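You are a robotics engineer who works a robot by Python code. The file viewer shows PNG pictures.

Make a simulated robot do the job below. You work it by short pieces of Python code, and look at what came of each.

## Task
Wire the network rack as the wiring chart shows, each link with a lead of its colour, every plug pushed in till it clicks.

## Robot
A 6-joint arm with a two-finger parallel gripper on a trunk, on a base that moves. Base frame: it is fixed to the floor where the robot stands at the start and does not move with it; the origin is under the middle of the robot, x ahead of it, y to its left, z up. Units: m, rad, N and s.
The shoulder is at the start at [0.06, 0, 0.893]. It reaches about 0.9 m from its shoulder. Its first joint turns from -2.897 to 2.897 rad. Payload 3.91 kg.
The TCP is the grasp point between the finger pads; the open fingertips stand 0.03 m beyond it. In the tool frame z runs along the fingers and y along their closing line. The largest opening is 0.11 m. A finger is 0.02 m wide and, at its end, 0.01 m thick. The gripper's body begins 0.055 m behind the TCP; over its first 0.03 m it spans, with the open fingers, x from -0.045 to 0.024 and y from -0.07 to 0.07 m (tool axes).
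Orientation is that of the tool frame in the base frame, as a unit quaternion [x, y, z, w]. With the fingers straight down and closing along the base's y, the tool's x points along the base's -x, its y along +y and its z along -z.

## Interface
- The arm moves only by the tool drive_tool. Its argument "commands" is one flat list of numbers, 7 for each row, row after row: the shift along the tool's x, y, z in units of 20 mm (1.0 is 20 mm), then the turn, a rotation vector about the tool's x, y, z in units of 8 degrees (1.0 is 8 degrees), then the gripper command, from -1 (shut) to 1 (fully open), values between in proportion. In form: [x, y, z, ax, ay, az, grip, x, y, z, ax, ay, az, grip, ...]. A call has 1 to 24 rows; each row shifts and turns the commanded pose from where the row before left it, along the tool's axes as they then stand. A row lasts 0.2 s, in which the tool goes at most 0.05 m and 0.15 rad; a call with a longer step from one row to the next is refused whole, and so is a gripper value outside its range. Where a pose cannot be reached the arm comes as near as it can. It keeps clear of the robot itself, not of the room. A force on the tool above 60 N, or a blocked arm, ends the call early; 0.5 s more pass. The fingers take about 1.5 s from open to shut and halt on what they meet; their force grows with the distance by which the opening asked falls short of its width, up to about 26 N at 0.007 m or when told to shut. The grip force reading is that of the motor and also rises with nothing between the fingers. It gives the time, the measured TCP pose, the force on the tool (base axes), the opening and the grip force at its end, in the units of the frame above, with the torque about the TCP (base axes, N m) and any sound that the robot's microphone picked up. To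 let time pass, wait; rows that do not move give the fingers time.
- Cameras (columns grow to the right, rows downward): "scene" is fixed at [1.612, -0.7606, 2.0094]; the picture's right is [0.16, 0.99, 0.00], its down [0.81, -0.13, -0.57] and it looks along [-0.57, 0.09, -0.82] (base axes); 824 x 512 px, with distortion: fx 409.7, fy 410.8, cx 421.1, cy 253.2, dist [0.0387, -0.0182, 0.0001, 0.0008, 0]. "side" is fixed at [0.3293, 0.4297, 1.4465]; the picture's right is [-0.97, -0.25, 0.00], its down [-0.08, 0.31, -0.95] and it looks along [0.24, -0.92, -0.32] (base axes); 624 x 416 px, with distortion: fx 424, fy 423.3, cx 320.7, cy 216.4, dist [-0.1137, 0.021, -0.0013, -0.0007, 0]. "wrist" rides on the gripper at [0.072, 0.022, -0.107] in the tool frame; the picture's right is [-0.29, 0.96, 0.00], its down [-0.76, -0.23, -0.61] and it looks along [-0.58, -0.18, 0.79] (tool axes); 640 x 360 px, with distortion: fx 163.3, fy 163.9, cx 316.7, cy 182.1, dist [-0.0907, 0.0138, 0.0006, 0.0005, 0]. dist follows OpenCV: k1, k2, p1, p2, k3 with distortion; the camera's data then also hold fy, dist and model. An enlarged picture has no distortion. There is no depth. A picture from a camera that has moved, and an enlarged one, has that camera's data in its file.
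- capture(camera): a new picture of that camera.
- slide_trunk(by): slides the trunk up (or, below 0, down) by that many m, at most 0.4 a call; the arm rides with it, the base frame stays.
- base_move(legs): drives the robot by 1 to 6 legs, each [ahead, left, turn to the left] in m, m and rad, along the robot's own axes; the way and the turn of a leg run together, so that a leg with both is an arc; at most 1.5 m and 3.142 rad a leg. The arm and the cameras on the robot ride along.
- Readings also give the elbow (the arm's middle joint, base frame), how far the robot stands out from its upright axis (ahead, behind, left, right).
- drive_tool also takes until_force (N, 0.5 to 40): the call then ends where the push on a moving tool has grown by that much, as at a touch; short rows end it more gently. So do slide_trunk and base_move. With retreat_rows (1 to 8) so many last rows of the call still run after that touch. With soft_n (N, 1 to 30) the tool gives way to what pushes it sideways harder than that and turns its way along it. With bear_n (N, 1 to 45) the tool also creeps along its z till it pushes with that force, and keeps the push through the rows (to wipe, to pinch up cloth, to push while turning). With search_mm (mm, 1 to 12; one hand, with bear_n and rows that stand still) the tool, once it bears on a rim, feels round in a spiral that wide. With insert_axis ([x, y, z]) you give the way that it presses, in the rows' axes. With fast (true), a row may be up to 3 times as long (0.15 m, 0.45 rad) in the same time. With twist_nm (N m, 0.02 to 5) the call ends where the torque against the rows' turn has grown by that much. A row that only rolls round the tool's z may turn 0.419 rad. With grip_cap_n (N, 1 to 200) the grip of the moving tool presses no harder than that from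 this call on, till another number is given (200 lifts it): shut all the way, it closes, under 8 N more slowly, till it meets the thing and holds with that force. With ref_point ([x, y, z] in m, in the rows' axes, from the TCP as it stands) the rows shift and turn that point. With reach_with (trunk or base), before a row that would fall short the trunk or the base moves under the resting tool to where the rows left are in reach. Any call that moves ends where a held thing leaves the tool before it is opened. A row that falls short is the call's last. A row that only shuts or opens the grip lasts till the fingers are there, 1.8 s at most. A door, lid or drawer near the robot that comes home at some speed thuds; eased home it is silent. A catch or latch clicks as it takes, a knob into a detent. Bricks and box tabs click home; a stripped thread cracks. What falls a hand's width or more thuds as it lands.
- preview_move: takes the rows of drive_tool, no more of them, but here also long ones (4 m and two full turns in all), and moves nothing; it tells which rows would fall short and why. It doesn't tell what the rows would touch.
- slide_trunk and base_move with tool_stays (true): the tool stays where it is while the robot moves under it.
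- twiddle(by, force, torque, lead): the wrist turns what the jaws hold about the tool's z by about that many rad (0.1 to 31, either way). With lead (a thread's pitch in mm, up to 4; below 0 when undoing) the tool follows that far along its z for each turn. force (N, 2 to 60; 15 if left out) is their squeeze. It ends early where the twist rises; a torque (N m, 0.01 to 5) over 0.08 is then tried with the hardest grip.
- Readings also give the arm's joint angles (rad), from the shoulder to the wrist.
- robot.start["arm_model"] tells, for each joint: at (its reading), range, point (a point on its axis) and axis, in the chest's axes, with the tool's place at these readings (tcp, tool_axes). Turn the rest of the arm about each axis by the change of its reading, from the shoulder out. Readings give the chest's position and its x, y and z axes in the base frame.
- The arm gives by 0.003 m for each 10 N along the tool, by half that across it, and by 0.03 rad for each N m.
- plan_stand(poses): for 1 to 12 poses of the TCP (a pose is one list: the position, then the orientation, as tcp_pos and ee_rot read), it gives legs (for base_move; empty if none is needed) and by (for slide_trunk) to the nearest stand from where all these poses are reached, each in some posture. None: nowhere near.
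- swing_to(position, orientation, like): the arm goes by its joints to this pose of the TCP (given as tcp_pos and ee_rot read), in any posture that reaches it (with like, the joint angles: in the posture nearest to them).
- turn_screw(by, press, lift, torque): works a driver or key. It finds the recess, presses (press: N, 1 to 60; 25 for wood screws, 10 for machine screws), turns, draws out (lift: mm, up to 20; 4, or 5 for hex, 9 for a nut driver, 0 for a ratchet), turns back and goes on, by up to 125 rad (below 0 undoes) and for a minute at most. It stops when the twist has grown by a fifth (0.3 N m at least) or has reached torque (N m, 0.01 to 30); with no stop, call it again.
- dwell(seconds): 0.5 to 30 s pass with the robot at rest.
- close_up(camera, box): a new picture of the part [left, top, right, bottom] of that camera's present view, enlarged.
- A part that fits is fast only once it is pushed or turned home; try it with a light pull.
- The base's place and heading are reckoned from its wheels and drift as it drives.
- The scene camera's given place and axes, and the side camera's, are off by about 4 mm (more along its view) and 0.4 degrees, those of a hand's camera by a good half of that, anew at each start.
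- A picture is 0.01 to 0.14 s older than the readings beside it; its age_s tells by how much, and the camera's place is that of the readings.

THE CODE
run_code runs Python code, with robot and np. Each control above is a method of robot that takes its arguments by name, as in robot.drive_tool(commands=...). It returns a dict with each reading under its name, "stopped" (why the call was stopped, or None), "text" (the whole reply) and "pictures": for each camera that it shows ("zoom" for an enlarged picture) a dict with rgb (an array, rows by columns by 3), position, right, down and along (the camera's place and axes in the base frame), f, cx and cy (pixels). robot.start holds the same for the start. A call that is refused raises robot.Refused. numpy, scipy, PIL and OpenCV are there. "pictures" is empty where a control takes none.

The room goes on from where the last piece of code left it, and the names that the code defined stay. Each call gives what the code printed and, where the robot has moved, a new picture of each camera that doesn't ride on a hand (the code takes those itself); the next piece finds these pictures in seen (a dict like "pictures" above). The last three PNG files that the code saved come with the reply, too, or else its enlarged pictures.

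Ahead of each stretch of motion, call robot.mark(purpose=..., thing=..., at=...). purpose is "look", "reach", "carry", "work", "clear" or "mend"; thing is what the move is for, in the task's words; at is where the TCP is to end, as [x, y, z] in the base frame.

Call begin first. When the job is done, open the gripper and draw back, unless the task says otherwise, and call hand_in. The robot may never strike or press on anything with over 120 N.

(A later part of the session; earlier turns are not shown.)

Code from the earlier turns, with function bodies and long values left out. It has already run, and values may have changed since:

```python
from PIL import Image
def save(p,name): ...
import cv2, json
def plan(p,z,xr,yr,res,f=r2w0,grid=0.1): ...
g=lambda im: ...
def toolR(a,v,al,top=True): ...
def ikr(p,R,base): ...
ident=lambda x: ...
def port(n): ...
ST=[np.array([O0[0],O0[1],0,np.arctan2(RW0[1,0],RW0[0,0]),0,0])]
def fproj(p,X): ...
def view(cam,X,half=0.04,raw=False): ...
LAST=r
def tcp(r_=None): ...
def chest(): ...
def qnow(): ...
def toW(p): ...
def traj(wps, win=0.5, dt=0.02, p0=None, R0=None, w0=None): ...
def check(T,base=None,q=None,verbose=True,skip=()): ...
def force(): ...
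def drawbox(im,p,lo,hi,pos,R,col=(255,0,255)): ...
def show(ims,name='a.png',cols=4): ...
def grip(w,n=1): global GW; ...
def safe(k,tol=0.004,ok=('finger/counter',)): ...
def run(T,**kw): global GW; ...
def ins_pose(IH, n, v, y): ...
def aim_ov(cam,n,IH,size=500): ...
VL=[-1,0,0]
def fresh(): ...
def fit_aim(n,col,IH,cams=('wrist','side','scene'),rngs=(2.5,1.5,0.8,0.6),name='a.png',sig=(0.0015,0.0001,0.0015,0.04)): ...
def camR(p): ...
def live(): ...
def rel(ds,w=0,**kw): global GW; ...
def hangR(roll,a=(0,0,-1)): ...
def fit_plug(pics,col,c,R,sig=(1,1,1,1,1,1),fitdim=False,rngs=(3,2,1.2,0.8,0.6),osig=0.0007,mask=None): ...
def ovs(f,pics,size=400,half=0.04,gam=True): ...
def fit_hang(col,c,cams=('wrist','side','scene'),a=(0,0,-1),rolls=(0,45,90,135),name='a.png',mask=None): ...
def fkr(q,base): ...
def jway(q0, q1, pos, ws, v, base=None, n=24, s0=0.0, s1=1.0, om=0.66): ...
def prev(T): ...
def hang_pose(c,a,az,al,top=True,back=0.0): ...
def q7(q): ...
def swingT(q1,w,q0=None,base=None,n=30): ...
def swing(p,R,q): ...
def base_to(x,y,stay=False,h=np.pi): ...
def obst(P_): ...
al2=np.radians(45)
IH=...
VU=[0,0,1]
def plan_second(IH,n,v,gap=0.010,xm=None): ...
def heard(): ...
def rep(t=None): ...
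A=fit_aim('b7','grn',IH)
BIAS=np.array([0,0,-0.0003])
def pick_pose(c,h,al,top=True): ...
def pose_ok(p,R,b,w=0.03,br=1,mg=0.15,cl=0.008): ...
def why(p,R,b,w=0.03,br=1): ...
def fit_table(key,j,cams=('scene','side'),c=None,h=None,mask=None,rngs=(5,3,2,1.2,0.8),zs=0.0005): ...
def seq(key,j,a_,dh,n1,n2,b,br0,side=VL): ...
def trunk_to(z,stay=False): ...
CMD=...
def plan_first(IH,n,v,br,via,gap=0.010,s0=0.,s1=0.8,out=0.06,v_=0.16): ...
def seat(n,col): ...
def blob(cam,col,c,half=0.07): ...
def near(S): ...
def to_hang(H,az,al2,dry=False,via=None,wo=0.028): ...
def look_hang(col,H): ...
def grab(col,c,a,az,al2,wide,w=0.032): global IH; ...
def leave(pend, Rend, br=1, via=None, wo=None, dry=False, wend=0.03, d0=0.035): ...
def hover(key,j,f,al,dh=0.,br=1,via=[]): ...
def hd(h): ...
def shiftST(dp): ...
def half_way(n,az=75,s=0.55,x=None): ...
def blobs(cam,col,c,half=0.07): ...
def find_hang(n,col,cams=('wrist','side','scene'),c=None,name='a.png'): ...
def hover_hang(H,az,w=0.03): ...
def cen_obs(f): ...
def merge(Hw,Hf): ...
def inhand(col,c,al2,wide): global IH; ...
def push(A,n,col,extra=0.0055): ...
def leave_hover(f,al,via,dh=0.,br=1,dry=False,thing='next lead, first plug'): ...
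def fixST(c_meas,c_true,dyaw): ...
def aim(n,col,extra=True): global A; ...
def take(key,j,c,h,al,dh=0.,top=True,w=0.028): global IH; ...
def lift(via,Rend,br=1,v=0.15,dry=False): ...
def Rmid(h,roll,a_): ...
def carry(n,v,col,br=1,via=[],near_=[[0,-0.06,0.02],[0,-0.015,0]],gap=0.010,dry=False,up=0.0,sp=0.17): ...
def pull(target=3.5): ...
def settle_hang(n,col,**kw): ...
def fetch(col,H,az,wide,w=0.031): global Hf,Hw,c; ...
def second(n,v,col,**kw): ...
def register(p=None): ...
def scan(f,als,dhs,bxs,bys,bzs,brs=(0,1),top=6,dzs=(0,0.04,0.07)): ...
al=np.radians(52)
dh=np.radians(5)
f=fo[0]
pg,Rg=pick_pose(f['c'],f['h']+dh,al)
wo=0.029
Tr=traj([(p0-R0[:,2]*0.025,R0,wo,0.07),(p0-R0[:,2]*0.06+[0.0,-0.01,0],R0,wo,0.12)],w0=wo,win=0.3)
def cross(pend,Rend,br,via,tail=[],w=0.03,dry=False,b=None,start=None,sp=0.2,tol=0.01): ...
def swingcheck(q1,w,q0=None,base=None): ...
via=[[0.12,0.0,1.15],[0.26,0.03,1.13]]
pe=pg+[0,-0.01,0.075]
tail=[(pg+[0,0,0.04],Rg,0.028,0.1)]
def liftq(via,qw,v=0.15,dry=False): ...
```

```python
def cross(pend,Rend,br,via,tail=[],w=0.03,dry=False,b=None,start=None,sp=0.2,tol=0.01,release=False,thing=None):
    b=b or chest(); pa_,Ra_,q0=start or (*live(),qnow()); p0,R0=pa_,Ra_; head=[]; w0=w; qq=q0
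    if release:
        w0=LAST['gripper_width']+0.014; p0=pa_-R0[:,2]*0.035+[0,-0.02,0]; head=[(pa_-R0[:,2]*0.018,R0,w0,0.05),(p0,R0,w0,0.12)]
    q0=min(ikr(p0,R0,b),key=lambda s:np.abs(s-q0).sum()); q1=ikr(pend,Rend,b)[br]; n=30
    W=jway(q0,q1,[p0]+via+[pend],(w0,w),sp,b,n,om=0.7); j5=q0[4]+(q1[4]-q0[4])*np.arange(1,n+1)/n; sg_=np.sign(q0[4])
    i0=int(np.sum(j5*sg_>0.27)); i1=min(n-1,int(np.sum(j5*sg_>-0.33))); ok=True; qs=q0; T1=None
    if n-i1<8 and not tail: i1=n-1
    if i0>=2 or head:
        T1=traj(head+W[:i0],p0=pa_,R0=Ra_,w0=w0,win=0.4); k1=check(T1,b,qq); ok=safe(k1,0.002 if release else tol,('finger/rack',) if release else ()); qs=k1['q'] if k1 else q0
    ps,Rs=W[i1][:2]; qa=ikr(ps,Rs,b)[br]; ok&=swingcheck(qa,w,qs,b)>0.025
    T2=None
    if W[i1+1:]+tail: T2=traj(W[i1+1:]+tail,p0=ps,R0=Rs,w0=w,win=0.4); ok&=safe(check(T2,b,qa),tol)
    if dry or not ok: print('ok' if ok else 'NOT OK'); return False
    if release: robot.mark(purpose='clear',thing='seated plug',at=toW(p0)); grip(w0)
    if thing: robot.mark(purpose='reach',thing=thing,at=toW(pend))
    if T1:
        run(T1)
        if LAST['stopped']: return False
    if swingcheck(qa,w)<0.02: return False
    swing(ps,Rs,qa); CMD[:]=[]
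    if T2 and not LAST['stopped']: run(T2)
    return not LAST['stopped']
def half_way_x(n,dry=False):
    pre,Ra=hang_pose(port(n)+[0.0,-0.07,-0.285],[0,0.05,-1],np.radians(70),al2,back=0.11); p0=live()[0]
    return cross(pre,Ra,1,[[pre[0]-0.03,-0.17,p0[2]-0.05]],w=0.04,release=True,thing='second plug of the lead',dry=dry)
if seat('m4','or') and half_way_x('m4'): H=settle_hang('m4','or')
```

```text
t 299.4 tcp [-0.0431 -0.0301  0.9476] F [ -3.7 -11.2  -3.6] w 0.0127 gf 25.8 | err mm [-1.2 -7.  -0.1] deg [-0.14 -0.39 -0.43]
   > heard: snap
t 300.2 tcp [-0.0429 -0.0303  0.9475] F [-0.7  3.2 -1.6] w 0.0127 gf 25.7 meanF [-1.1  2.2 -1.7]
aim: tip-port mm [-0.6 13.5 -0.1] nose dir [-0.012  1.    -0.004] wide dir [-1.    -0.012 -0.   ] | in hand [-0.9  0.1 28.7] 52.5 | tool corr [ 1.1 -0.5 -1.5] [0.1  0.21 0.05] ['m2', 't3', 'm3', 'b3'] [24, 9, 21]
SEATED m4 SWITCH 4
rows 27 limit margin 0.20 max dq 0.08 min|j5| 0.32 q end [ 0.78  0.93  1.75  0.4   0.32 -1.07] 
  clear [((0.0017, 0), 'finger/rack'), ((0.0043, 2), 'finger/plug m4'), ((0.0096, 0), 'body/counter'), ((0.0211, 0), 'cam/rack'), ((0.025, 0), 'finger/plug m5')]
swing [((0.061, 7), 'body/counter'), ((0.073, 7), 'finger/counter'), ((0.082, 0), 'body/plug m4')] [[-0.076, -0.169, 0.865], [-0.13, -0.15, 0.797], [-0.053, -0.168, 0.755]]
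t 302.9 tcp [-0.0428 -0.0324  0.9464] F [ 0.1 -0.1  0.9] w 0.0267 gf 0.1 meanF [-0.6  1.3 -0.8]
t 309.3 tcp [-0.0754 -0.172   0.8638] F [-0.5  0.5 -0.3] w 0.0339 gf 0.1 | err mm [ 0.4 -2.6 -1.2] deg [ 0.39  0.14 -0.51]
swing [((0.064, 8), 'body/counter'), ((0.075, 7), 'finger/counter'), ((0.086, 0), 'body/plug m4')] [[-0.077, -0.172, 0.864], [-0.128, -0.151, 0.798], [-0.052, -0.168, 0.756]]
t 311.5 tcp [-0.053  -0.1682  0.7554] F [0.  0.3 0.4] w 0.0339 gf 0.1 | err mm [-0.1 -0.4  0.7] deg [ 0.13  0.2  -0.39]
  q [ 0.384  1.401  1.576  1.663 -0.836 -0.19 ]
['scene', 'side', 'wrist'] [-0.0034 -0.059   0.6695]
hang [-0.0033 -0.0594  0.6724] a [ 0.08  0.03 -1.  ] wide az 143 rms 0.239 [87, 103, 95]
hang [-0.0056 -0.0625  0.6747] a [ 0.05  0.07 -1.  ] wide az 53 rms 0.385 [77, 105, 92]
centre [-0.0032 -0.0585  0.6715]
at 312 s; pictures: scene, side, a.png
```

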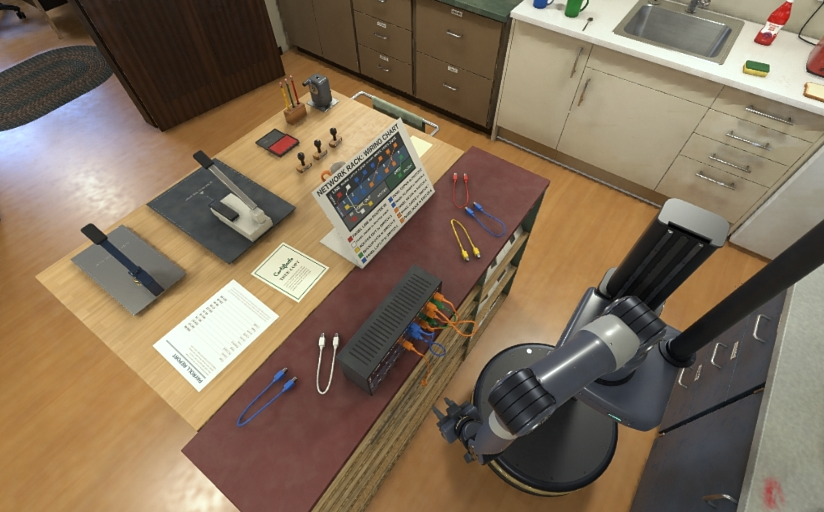

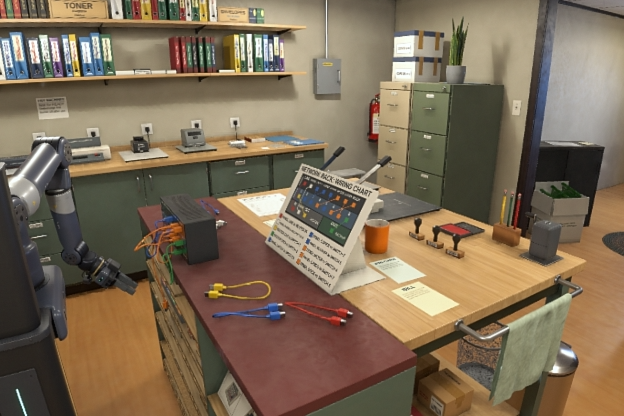

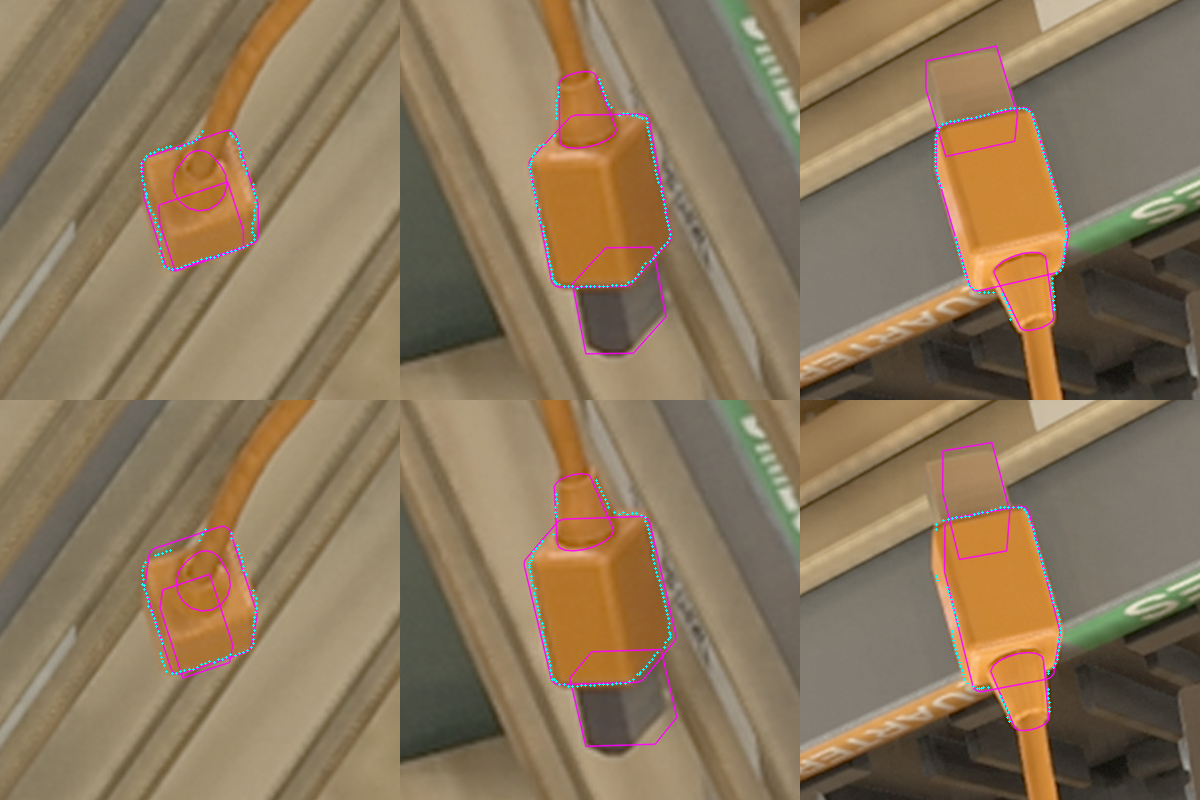

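```python
def plan_second(IH,n,v,gap=0.010,xm=None,dz=0.015):
    b=chest(); pp,Ri=ins_pose(IH,n,v,-0.0251-gap); pp=pp+BIAS; p0,R0=tcp(); mid=pp+[0,-0.05,dz]
    q1=ikr(mid,Ri,b)[1]; st=p0+[0,-0.03,0.03]; q0=near(ikr(st,R0,b)); xm=(st[0]+mid[0])/2 if xm is None else xm
    W=jway(q0,q1,[st,[xm,-0.175,st[2]+0.08],[xm,-0.17,mid[2]-0.04],mid+[0,-0.025,0.005],mid],(0,0),0.17,om=0.7)
    return traj([(st,R0,0,0.1)]+W+[(pp+[0,-0.012,0],Ri,0,0.09),(pp,Ri,0,0.06)],win=0.4),pp,Ri
def grab(col,c,a,az,al2,wide,w=0.032):
    pa,Ra=hang_pose(c,a,az,al2)
    T=traj([(pa-Ra[:,2]*0.02,Ra,w,0.07),(pa,Ra,w,0.04)],win=0.3); k=check(T)
    if not safe(k,0.003,ok=()): print('unsafe'); return False
    run(T,until_force=6)
    if LAST['stopped']: return False
    grip(0); w_=LAST['gripper_width']; inhand(col,c,al2,wide)
    return (0.0142<w_<0.0156) if wide else (0.012<w_<0.0137)
if fetch('or',H,np.radians(56),True,w=0.027):
    Image.open('a.png').save('c.png'); second('t6',VU,'or',xm=0.0)
```

```text
rows 6 limit margin 0.52 max dq 0.07 min|j5| 0.83 q end [ 0.54  1.54  1.29  1.91 -0.92 -0.45] 
  clear [((0.0331, 6), 'finger/counter'), ((0.0594, 6), 'body/counter'), ((0.131, 6), 'forearm/counter'), ((0.1315, 6), 'body/rack'), ((0.151, 6), 'cam/counter')]
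t 314.1 tcp [-0.0352 -0.1086  0.7197] F [-0.1  0.3 -0.1] w 0.0267 gf 0.1 | err mm [ 1.3 -4.4  1. ] deg [ 0.04 -0.02  0.12]
hang [-0.004  -0.0582  0.6703] a [ 0.08  0.03 -1.  ] wide az 143 rms 0.252 [99, 78]
hang [-0.0058 -0.0603  0.6722] a [ 0.11  0.07 -0.99] wide az 141 rms 0.090 [93]
fixed [-0.0033 -0.0584  0.671 ] [array([ 0.5, -0.2]), array([0.5, 0.4])] merged [-0.0037 -0.058   0.6712] shift [-0.4  0.4  0.2]
roll off by -5
rows 6 limit margin 0.42 max dq 0.04 min|j5| 0.92 q end [ 0.6   1.63  1.18  1.89 -0.95 -0.46] 
  clear [((0.0045, 6), 'finger/counter'), ((0.0293, 6), 'body/counter'), ((0.1047, 6), 'forearm/counter'), ((0.1177, 6), 'cam/counter'), ((0.132, 6), 'body/rack')]
t 316.7 tcp [-0.0166 -0.0769  0.6889] F [-0.3 -0.1  0.2] w 0.0267 gf 0.1 | err mm [ 1.5 -1.   0.7] deg [ 0.36 -0.18  0.06]
t 317.3 tcp [-0.0171 -0.0767  0.6893] F [-0.4 -0.1 -0. ] w 0.0150 gf 25.9 meanF [-0.  -0.  -0.1]
prior [-0.3  0.  28.1]
in hand mm [-0.63 -0.01 27.03] deg 46.9 cam offsets [ 0.  -0.   0.   0.2 -0.2 -1.1 -1.2  1.2 -0. ] [27, 63, 27]
rows 29 limit margin 0.42 max dq 0.18 min|j5| 0.42 q end [ 0.94  0.57  2.02  1.37 -0.42  2.28] 
  clear [((0.0117, 0), 'finger/counter'), ((0.02, 29), 'finger/plug t5'), ((0.02, 29), 'finger/plug t7'), ((0.0253, 29), 'finger/rack'), ((0.0288, 0), 'body/counter')]
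t 323.9 tcp [ 0.0585 -0.0565  1.0109] F [ 0.3 -0.4  0.7] w 0.0150 gf 26.2 | err mm [ 1.6 -3.4 -0.6] deg [-0.07  0.25  0.09]
aim: tip-port mm [  2.9 -10.8  -3.9] nose dir [0.007 0.997 0.077] wide dir [ 1.    -0.007 -0.   ] | in hand [-2.   0.  30.7] 51.3 | tool corr [-1.1 -1.   1.4] [ 0.03 -0.13 -0.37] ['m2', 't3', 'm3', 't4', 't6', 'b2'] [22, 24, 36]
aim: tip-port mm [  2.3 -11.5  -4.2] nose dir [ 0.008  1.    -0.009] wide dir [ 1.    -0.008 -0.   ] | in hand [-1.2 -0.  28.3] 46.5 | tool corr [-0.6  0.2 -0.4] [-0.09 -0.15 -0.42] ['m2', 't3', 'm3', 't4', 't6', 'b2'] [22, 15, 33]
at 324 s; pictures: scene, side, c.png, a.png, b.png
```

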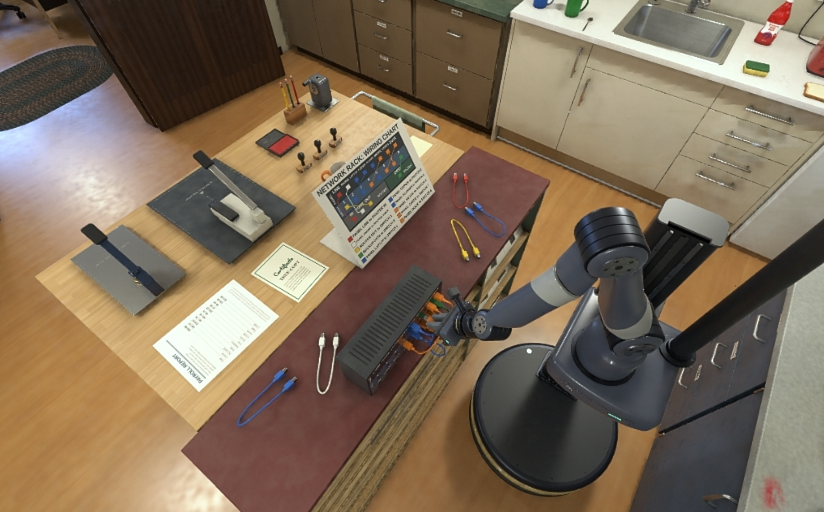

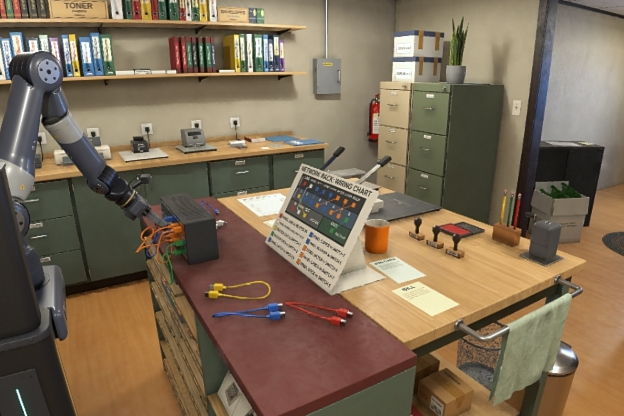

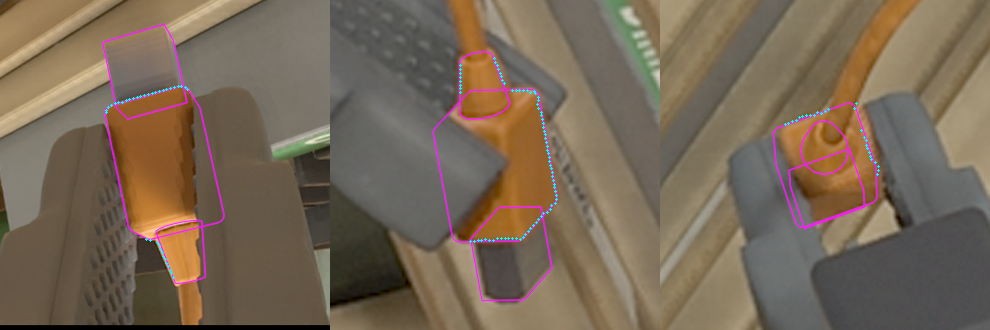

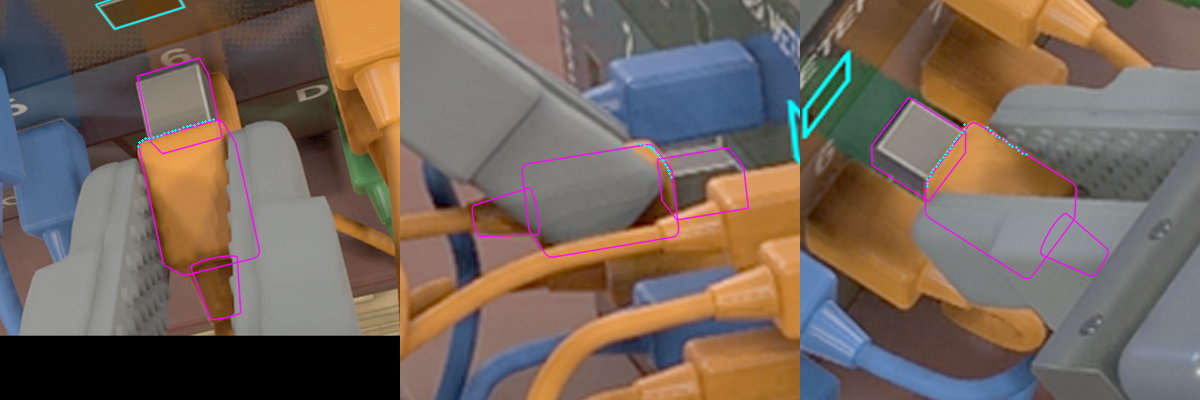

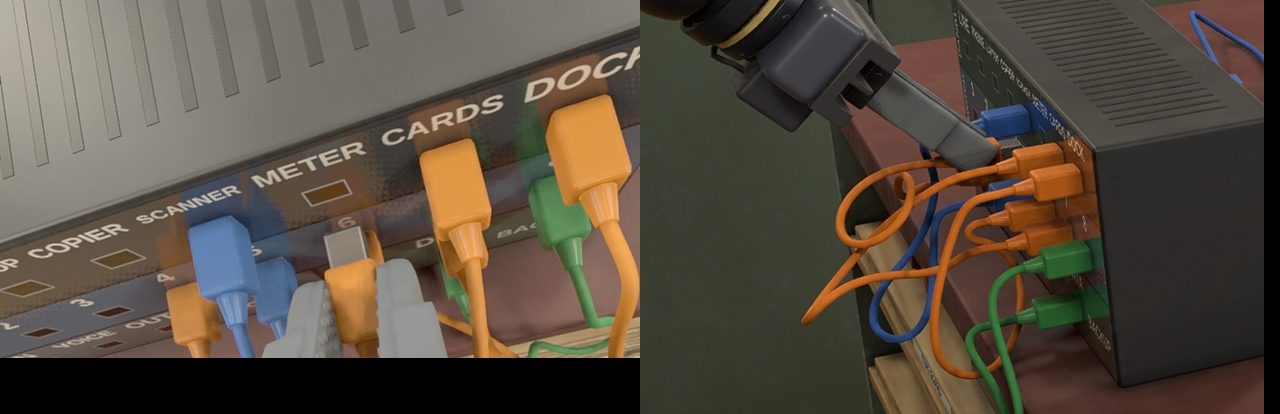

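```python
print(tcp()[0],A['c'])
def nose_ov(cam,A,k=5,half=0.014):
    c=A['c']+A['R'][:,0]*0.018; v=view(cam,c,0.02); uv=fproj(v,c[None])[0]; s=500/(2*half*v['f']/((c-v['position'])@v['along']))
    q=dict(v); q['f']=v['f']*s; q['cx']=(v['cx']-uv[0])*s+250; q['cy']=(v['cy']-uv[1])*s+250
    q['rgb']=g(cv2.warpAffine(v['rgb'],np.array([[s,0,250-s*uv[0]],[0,s,250-s*uv[1]]]),(500,500),flags=cv2.INTER_CUBIC))
    drawbox(q['rgb'],q,(0.0116,-0.00585,-0.004),(0.0241,0.00585,0.004),A['c'],A['R']); return q
NQ=[nose_ov(cm,A) for cm in('wrist','side','scene')]; show([q['rgb'] for q in NQ])
```

```text
[ 0.0595 -0.0552  1.0095] [ 0.059  -0.0366  0.9876]
at 324 s; pictures: a.png
```

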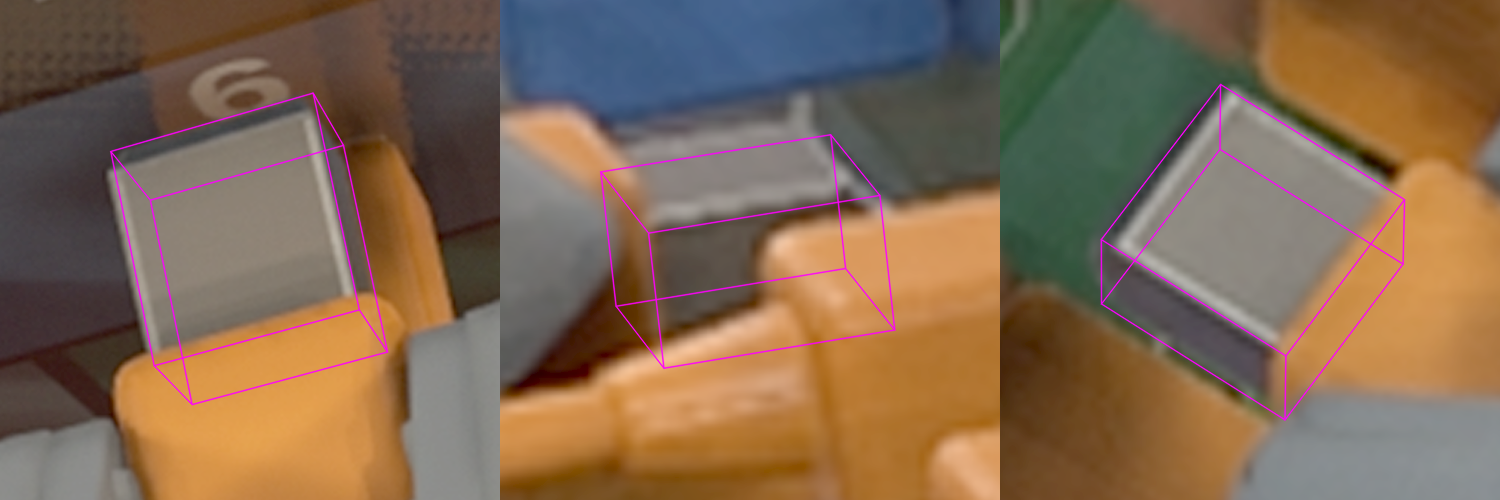

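```python
A['tip']=A['tip']+[-0.0003,0,0.0008]
seat('t6','or')
save(view('scene',[0.04,-0.06,0.93],0.14),'b.png')
F={}
for key in('wht','blA','blC','yel'):
    F[key]=[fit_table(key,j) for j in(0,1)]
im=plan(view('scene',[0.6,0.18,0.89],0.14),0.89,(0.45,0.75),(0.05,0.32),0.0005,ident,0.05); Image.fromarray(im).save('c.png')
```

```text
t 327.1 tcp [ 0.0558 -0.0312  1.0159] F [ -0.9 -12.6  -4.8] w 0.0149 gf 25.7 | err mm [-1.7 -6.5  3.3] deg [-0.83  0.13  0.23]
   > heard: snap
t 328.0 tcp [ 0.0558 -0.0314  1.0156] F [-0.4  0.2 -5.3] w 0.0149 gf 25.7 meanF [-0.8 -0.2 -4.7]
aim: tip-port mm [-0.1 13.3 -1.3] nose dir [ 0.005  0.999 -0.054] wide dir [ 1.    -0.005 -0.001] | in hand [-1.1 -0.  27.6] 44.3 | tool corr [ 0.6 -0.8 -0.9] [-0.08 -0.15 -0.34] ['m2', 't3', 'm3', 't4'] [25, 5, 18]
SEATED t6 PANEL METER
wht 0 ('scene', 'side') [-0.132   0.2128  0.8898] heading 35.2 rms 0.15 [88, 60]
wht 1 ('scene', 'side') [-0.1088  0.1806  0.8897] heading 35.1 rms 0.15 [90, 13]
blA 0 ('scene', 'side') [0.535 0.113 0.889] heading 72.2 rms 0.17 [102, 105]
blA 1 ('scene', 'side') [0.5739 0.0997 0.8894] heading 72.4 rms 0.16 [103, 104]
blC 0 ('scene', 'side') [-0.2696  0.2422  0.8895] heading -5.2 rms 0.23 [106, 67]
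blC 1 ('scene', 'side') [-0.2729  0.2022  0.8895] heading -4.0 rms 0.14 [106, 15]
yel 0 ('scene', 'side') [0.3646 0.0304 0.8891] heading -126.7 rms 0.26 [46, 84]
yel 1 ('scene', 'side') [0.3963 0.0062 0.8892] heading -126.5 rms 0.22 [45, 84]
at 328 s; pictures: scene, side, a.png, b.png, c.png
```

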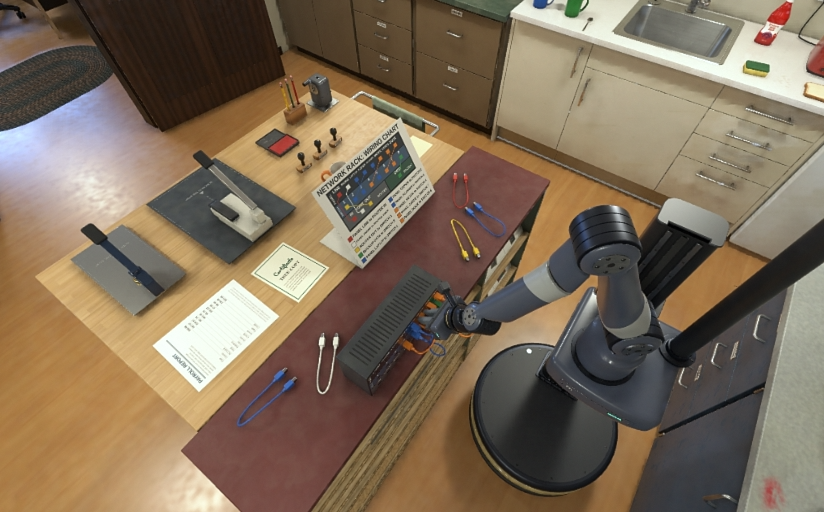

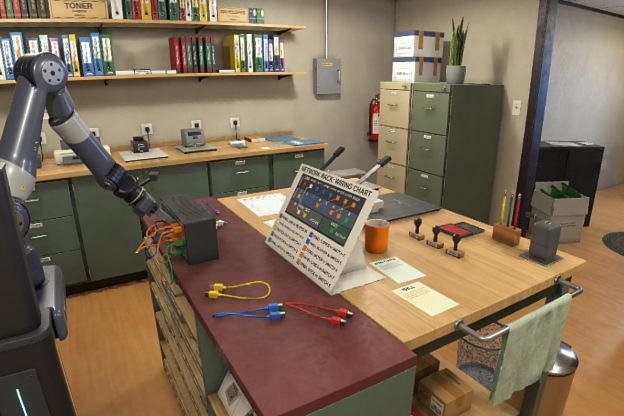

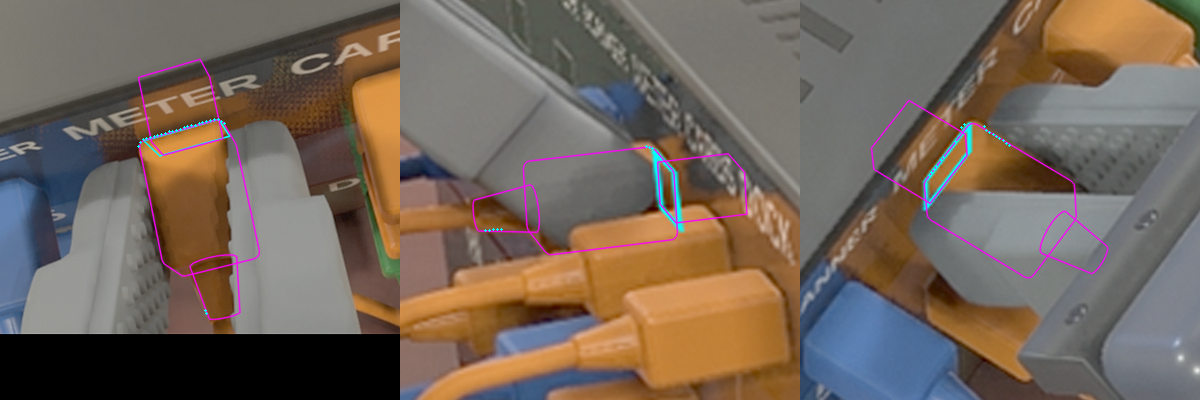

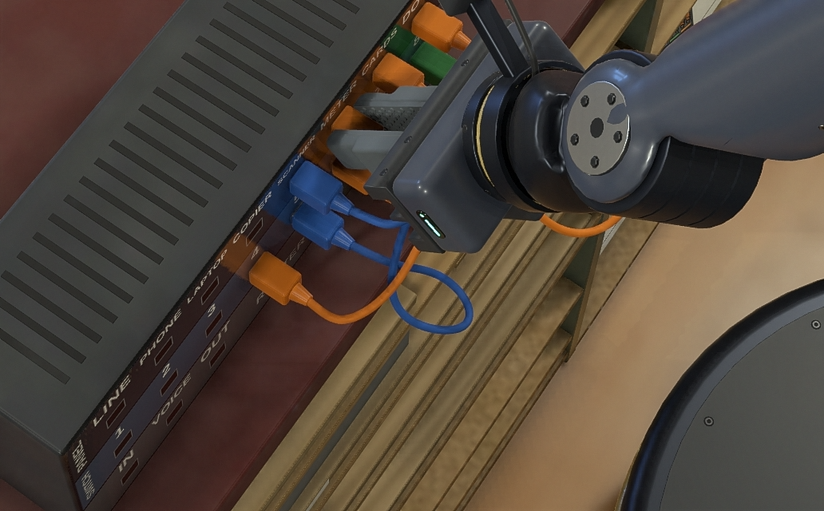

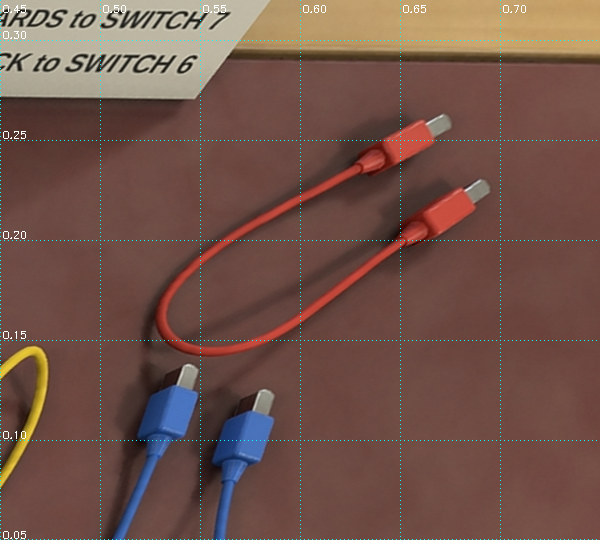

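```python
def pull(target=3.5):
    F_=force()[1]; d=(target-F_)/(2.05 if IH['wide'] else 2.5)*0.001; rel([[0,-d/2,-force()[2]/12000]]*2+[[0,0,0]]*2)
pull(3.5)
f=F['blA'][0]; al=np.radians(45); pg,Rg=pick_pose(f['c'],f['h'],al)
for b in[chest(),(0.25,-0.455,np.pi,1.14),(0.25,-0.455,np.pi,1.06),(0.22,-0.455,np.pi,1.06)]:
    print(np.round(b,2),why(pg,Rg,b),why(pg+[0,0,0.1],Rg,b)); seq('blA',0,45,0,'m2','t4',b,1)
```

```text
t 328.9 tcp [ 0.0556 -0.0315  1.0154] F [ 1.7  4.6 -5.7] w 0.0149 gf 26.1 meanF [ 1.2  4.4 -5.4]
[ 0.31 -0.45  3.14  1.14] [ 2.09  1.06  1.46 -0.8  -0.21 -2.5 ] m0.50 body/counter 0.036 [ 2.09  0.84  1.49 -1.85 -0.16 -1.44] m0.77 body/counter 0.136
0.3055342993632866 -0.45367851590861824 1.1412154079344965 [-0.8 -0.2 -2.5] 0.49 | [ 1.8 -1.8  0.8] 0.23 | [ 1.9 -1.8  0.9] 0.18 | [ 1.7 -0.9 -0.4] 0.45 | [ 1.6 -0.5  2.1] 0.82
[ 0.25 -0.46  3.14  1.14] [ 2.19  1.1   1.33 -1.32 -0.22 -2.05] m0.67 body/counter 0.036 [ 2.19  0.89  1.36 -2.09 -0.25 -1.27] m0.67 body/counter 0.136
0.25 -0.455 1.14 [-1.3 -0.2 -2.1] 0.67 | [ 1.8 -1.7  0.9] 0.30 | [ 1.9 -1.8  1.1] 0.25 | [ 1.5 -0.9 -0.2] 0.48 | [ 1.4 -0.5  2.3] 0.70
[ 0.25 -0.46  3.14  1.06] [ 2.19  0.93  1.36 -1.94 -0.23 -1.42] m0.67 body/counter 0.036 [ 2.19  0.76  1.32 -2.5  -0.37 -0.83] m0.36 body/counter 0.136
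0.25 -0.455 1.06 [-1.9 -0.2 -1.4] 0.67 | [ 1.7 -1.7  0.9] 0.28 | [ 1.9 -1.8  1. ] 0.22 | [ 1.5 -0.9 -0.2] 0.70 | [ 1.9 -0.5  1.7] 0.74
[ 0.22 -0.46  3.14  1.06] [ 2.24  0.97  1.29 -2.05 -0.28 -1.33] m0.62 body/counter 0.036 [ 2.24  0.8   1.25 -2.49 -0.42 -0.86] m0.37 body/counter 0.136
0.22 -0.455 1.06 [-2.1 -0.3 -1.3] 0.62 | [ 1.7 -1.7  0.9] 0.31 | [ 1.9 -1.7  1. ] 0.26 | [ 1.4 -0.9 -0.1] 0.70 | [ 1.8 -0.4  1.7] 0.69
at 329 s; pictures: scene, side
```

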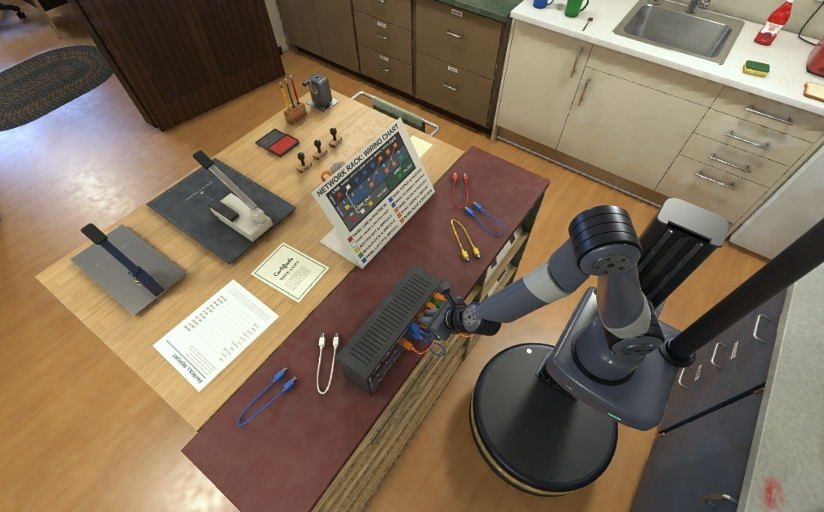

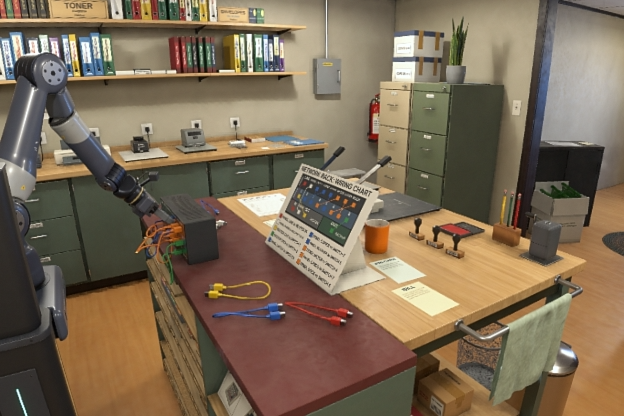

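```python
for j in(0,1):
  pg,Rg=pick_pose(F['blA'][j]['c'],F['blA'][j]['h'],al)
  for b in[(0.6,-0.455,np.pi,1.14),(0.7,-0.455,np.pi,1.14),(0.76,-0.455,np.pi,1.14),(0.7,-0.455,np.pi,1.06),(0.76,-0.455,np.pi,1.06)]:
    print(j,np.round(b,2),why(pg,Rg,b),why(pg+[0,0,0.1],Rg,b))
```

```text
0 [ 0.6  -0.46  3.14  1.14] [ 1.44  0.98  1.68  0.91 -0.4   2.6 ] m0.40 body/counter 0.036 [ 1.44  0.73  1.71  1.48 -0.31  1.99] m0.95 body/counter 0.136
0 [ 0.7  -0.46  3.14  1.14] [ 1.21  1.01  1.59  1.33 -0.47  2.36] m0.65 body/counter 0.036 [ 1.21  0.77  1.62  1.75 -0.46  1.89] m1.04 body/counter 0.136
0 [ 0.76 -0.46  3.14  1.14] [ 1.09  1.04  1.5   1.55 -0.53  2.21] m0.79 body/counter 0.036 [ 1.09  0.82  1.53  1.88 -0.56  1.83] m0.98 body/counter 0.136
0 [ 0.7  -0.46  3.14  1.06] [ 1.21  0.82  1.62  1.65 -0.46  1.99] m1.01 body/counter 0.036 [ 1.21  0.61  1.58  2.09 -0.53  1.49] m0.77 body/counter 0.136
0 [ 0.76 -0.46  3.14  1.06] [ 1.09  0.86  1.53  1.81 -0.55  1.91] m1.05 body/counter 0.036 [ 1.09  0.66  1.49  2.13 -0.64  1.53] m0.73 body/counter 0.136
1 [ 0.6  -0.46  3.14  1.14] [ 1.53  0.96  1.74  0.68 -0.39  2.75] m0.25 body/counter 0.036 [ 1.53  0.7   1.77  1.25 -0.26  2.15] m0.85 body/counter 0.136
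1 [ 0.7  -0.46  3.14  1.14] [ 1.29  0.98  1.68  1.11 -0.45  2.51] m0.49 body/counter 0.036 [ 1.29  0.73  1.71  1.59 -0.4   1.99] m0.94 body/counter 0.136
1 [ 0.76 -0.46  3.14  1.14] [ 1.16  1.    1.61  1.36 -0.5   2.37] m0.64 body/counter 0.036 [ 1.16  0.76  1.64  1.76 -0.5   1.92] m1.02 body/counter 0.136
1 [ 0.7  -0.46  3.14  1.06] [ 1.29  0.78  1.71  1.48 -0.41  2.11] m0.89 body/counter 0.036 [ 1.29  0.56  1.67  2.04 -0.46  1.5 ] m0.82 body/counter 0.136
1 [ 0.76 -0.46  3.14  1.06] [ 1.16  0.81  1.64  1.67 -0.49  2.02] m0.98 body/counter 0.036 [ 1.16  0.6   1.6   2.08 -0.57  1.55] m0.78 body/counter 0.136
at 329 s; pictures: none, as the robot has not moved
```

```python
f=F['blA'][0]; pg,Rg=pick_pose(f['c'],f['h'],al)
if leave(np.array([0.08,-0.07,1.08]),toolR(hd(84),VU,al),wo=0.025,via=[[0.06,-0.085,1.065]]):
    robot.mark(purpose='reach',thing='blue lead (right), first plug',at=toW(pg))
    base_to(0.70,-0.455)
    if hover('blA',0,f,al): take('blA',0,f['c'],f['h'],al)
    save(view('scene',[0.04,-0.06,0.93],0.14),'b.png')
```

```text
rows 8 limit margin 0.58 max dq 0.09 min|j5| 0.39 q end [ 0.92  0.35  2.06  1.76 -0.51  1.94] 
  clear [((0.0024, 0), 'finger/rack'), ((0.0042, 0), 'finger/plug t6'), ((0.0072, 2), 'finger/plug t5'), ((0.0077, 2), 'finger/plug t7'), ((0.0315, 0), 'finger/plug m6')]
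t 331.0 tcp [ 0.0547 -0.0338  1.015 ] F [ 0.   0.4 -0.7] w 0.0249 gf 0.1 meanF [ 0.   0.5 -0.4]
t 333.1 tcp [ 0.0791 -0.0774  1.0827] F [0.6 0.2 0.8] w 0.0299 gf 0.1 | err mm [-0.9 -7.4  2.7] deg [0.34 0.45 0.15]
t 335.7 tcp [ 0.485  -0.0808  1.0836] F [-0.7  0.6 -0.3] w 0.0299 gf 0.0
  base [ 0.711 -0.46   3.131  1.141] q [ 0.902  0.33   2.066  1.765 -0.522  1.946]
rows 10 limit margin 0.59 max dq 0.09 min|j5| 0.47 q end [ 1.18  0.93  1.58  1.53 -0.47  2.14] 
  clear [((0.0413, 10), 'finger/counter'), ((0.0759, 10), 'body/counter'), ((0.1552, 10), 'finger/chart'), ((0.1695, 10), 'forearm/counter'), ((0.1862, 10), 'cam/counter')]
t 338.3 tcp [0.5282 0.0937 0.9536] F [0.4 0.2 0.7] w 0.0280 gf 0.0 | err mm [-0.9 -1.   2.8] deg [ 0.03  0.11 -0.14]
blA 0 ('wrist',) [0.5352 0.1105 0.8892] heading 71.9 rms 0.07 [57]
drift mm [ 0.2 -2.5  0.2] deg -0.3
rows 7 limit margin 0.68 max dq 0.05 min|j5| 0.47 q end [ 1.17  1.02  1.57  1.38 -0.48  2.32] 
  clear [((0.001, 7), 'finger/counter'), ((0.0357, 7), 'body/counter'), ((0.1293, 7), 'forearm/counter'), ((0.1458, 7), 'finger/chart'), ((0.146, 7), 'cam/counter')]
t 340.4 tcp [0.5289 0.0905 0.9101] F [-1.3  0.9  3.7] w 0.0279 gf 0.1 | err mm [-0.2 -4.2 -0.5] deg [0.07 0.08 0.15]
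t 341.2 tcp [0.5304 0.0904 0.9107] F [ 1.9 -1.4  5.6] w 0.0132 gf 26.3 meanF [ 1.3 -1.2  4.1]
prior [-0.2  0.  30.3]
in hand mm [-0.49 -0.18 30.11] deg 45.5 cam offsets [-0.1  0.   0.   0.4  0.4 -0.3 -0.7  0.2 -0.3] [29, 41, 29]
at 341 s; pictures: scene, side, a.png, b.png
```

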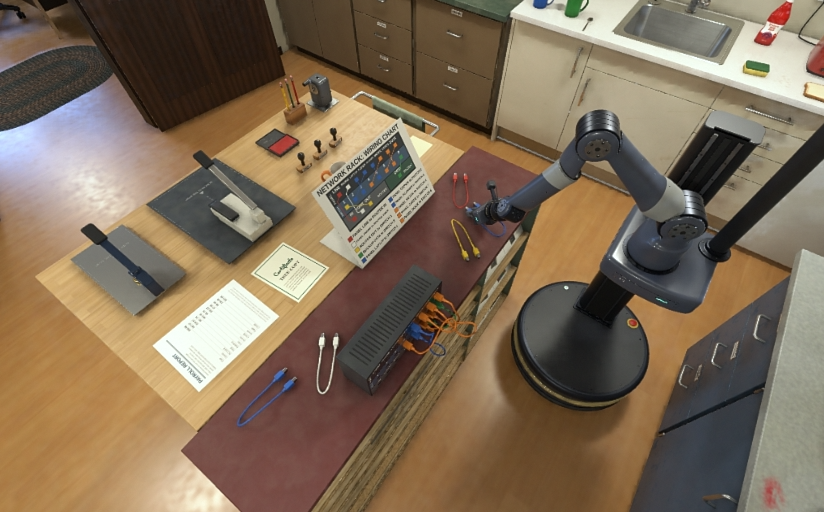

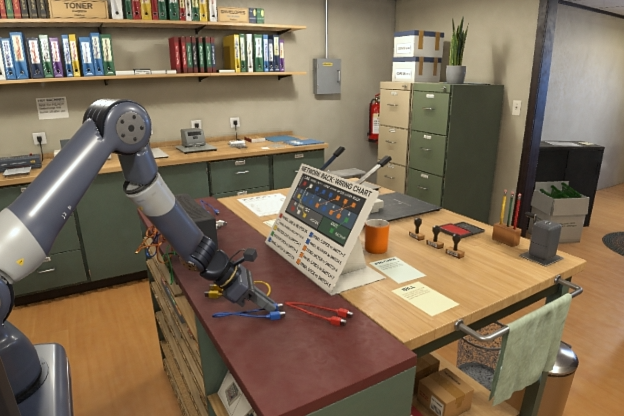

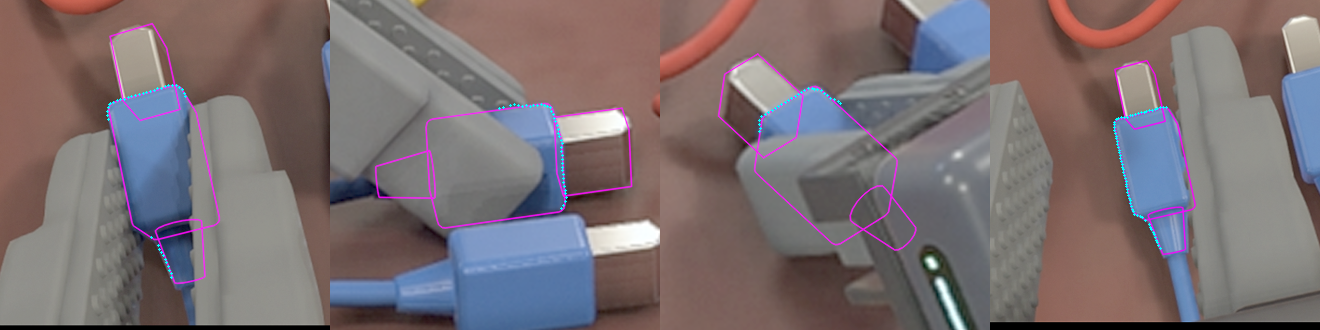

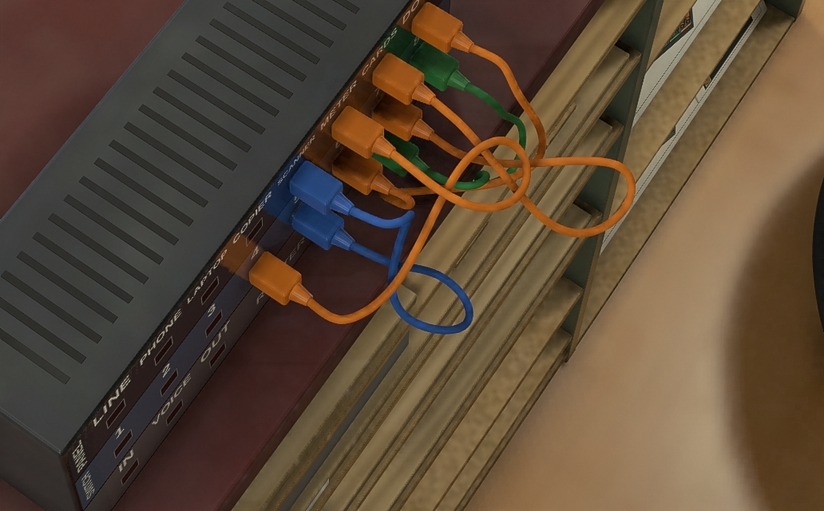

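```python
robot.mark(purpose='carry',thing='blue lead, first plug to SWITCH 2',at=toW(port('m2')+[-0.02,-0.03,0]))
if liftq([[0.54,0.08,1.10],[0.54,0.06,1.25],[0.44,-0.06,1.385]],[1.75,-1.2,1.1]):
    base_to(0.25,-0.455)
    carry('m2',VL,'bl',br=1,via=[[-0.09,-0.12,1.36],[-0.12,-0.125,1.15]])
```

```text
rows 23 limit margin 0.66 max dq 0.07 min|j5| 0.48 q end [ 0.64  0.11  1.6   1.75 -1.2   1.1 ] 
  clear [((0.0012, 0), 'finger/counter'), ((0.0356, 0), 'body/counter'), ((0.1289, 0), 'forearm/counter'), ((0.1459, 0), 'cam/counter'), ((0.1528, 0), 'finger/chart')]
t 346.4 tcp [ 0.4378 -0.0592  1.3875] F [0.1 0.1 0.1] w 0.0131 gf 25.9 | err mm [-2.2  0.8  2.5] deg [-0.2   0.12 -0.16]
t 349.2 tcp [-0.029  -0.0616  1.3868] F [ 0.6  0.1 -0.1] w 0.0131 gf 26.1
  base [ 0.252 -0.455 -3.135  1.14 ] q [ 0.639  0.119  1.583  1.758 -1.204  1.089]
rows 22 limit margin 0.25 max dq 0.11 min|j5| 1.20 q end [ 0.52  1.38  1.14  1.8  -1.73  0.97] 
  clear [((0.0267, 22), 'body/counter'), ((0.0277, 22), 'finger/rack'), ((0.0511, 22), 'finger/counter'), ((0.0639, 22), 'finger/plug m4'), ((0.0773, 22), 'body/rack')]
t 354.1 tcp [-0.118  -0.0578  0.9467] F [-0.  -0.7 -0.7] w 0.0131 gf 25.7 | err mm [-1.4 -1.9 -0.7] deg [-0.24  0.13 -0.09]
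aim: tip-port mm [ 5.8 -2.5 -2.7] nose dir [ 0.01   1.    -0.001] wide dir [-1.     0.01   0.004] | in hand [ 0.4 -0.1 28.9] 46.8 | tool corr [ 7.3  7.3 -1.3] [ 0.18  0.03 -1.84] ['t1', 'm1', 't2', 'm2', 't4'] [28, 48, 57]
aim: tip-port mm [ 5.9 -2.5 -2.5] nose dir [ 0.019  1.    -0.001] wide dir [-1.     0.019  0.002] | in hand [ 0.4 -0.1 28.2] 45.5 | tool corr [0.5 0.2 0.1] [ 0.16 -0.08 -1.09] ['t1', 'm1', 't2', 'm2', 'b1', 'b2', 'b3'] [29, 46, 55]
at 358 s; pictures: scene, side, a.png, b.png
```

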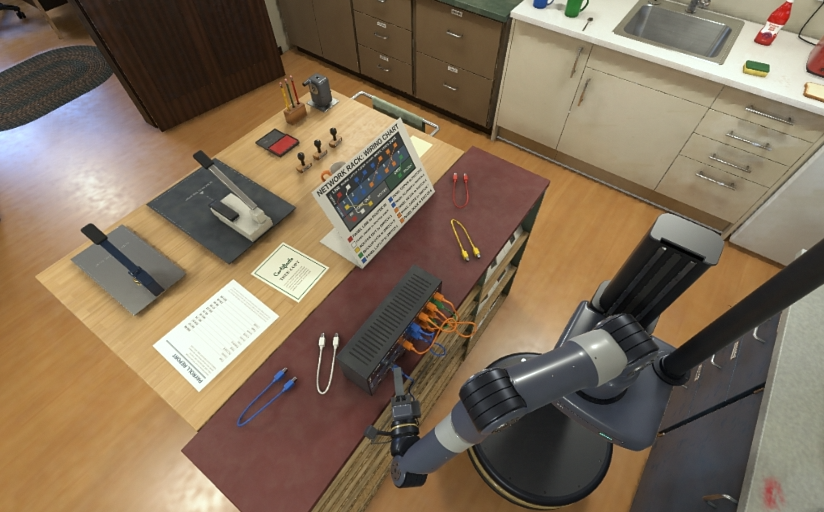

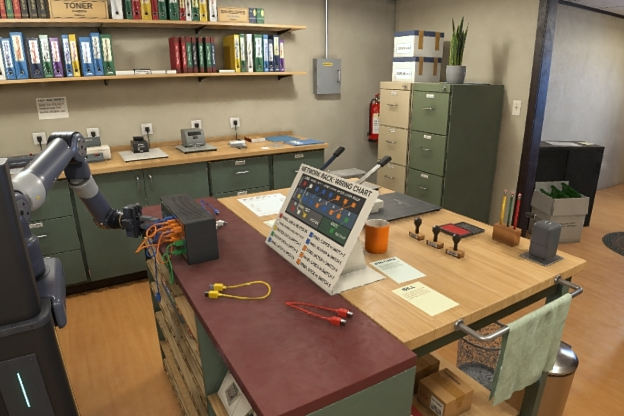

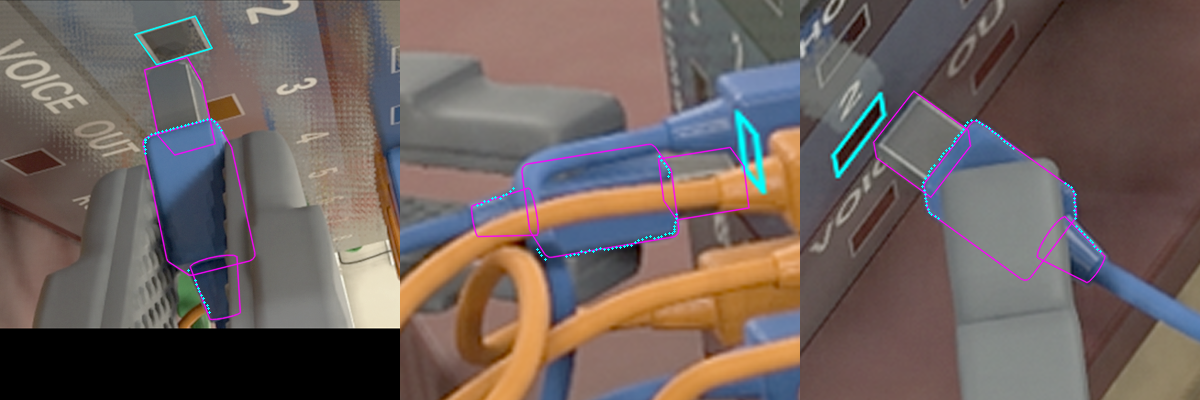

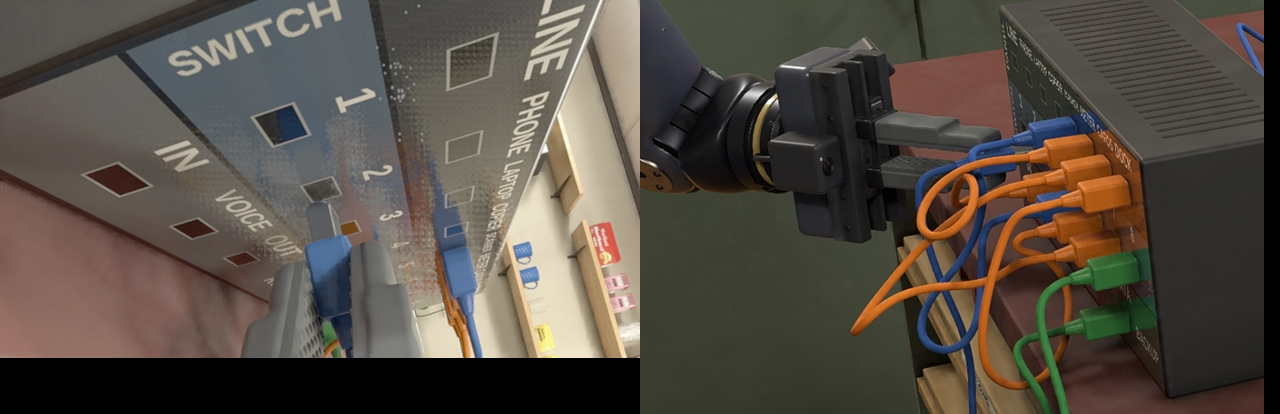

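```python
def applyST(A,gain=1.0):
    p=tcp()[0]; fixST(p,p+A['dp']*gain,-A['dr'][2]*gain); ST[-1][2]-=A['dp'][2]*gain*0.5
def aim(n,col,extra=True):
    global A
    live(); A=fit_aim(n,col,IH,rngs=(9,6,3,1.5),name=None); applyST(A)
    live(); A=fit_aim(n,col,IH,rngs=(3,1.5,0.8))
    if np.linalg.norm(A['dp'])>0.0015 or abs(A['dr'][2])>0.007: applyST(A); live(); A=fit_aim(n,col,IH,rngs=(3,1.5,0.8))
    if extra: show([nose_ov(cm,A)['rgb'] for cm in('wrist','side','scene')],'c.png'); show([g(A['pv']['rgb']),view('scene',port(n)+[0,-0.04,-0.02],0.08)['rgb']],'b.png',2)
aim('m2','bl')
```

```text
aim: tip-port mm [ 5.9 -2.6 -2.5] nose dir [ 0.021  1.    -0.001] wide dir [-1.     0.021  0.002] | in hand [ 0.4 -0.1 28.1] 45.4 | tool corr [0.5 0.2 0.1] [ 0.16 -0.08 -1.09] ['t1', 'm1', 't2', 'm2', 'b1', 'b2', 'b3'] [29, 48, 55]
aim: tip-port mm [ 5.9 -2.5 -2.5] nose dir [ 0.018  1.    -0.001] wide dir [-1.     0.018  0.002] | in hand [ 0.4 -0.1 28.2] 45.7 | tool corr [-0.  0.  0.] [ 0.17 -0.09 -0.11] ['t1', 'm1', 't2', 'm2', 't3', 't4', 'b1', 'b2', 'b3'] [29, 46, 53]
at 367 s; pictures: a.png, c.png, b.png
```

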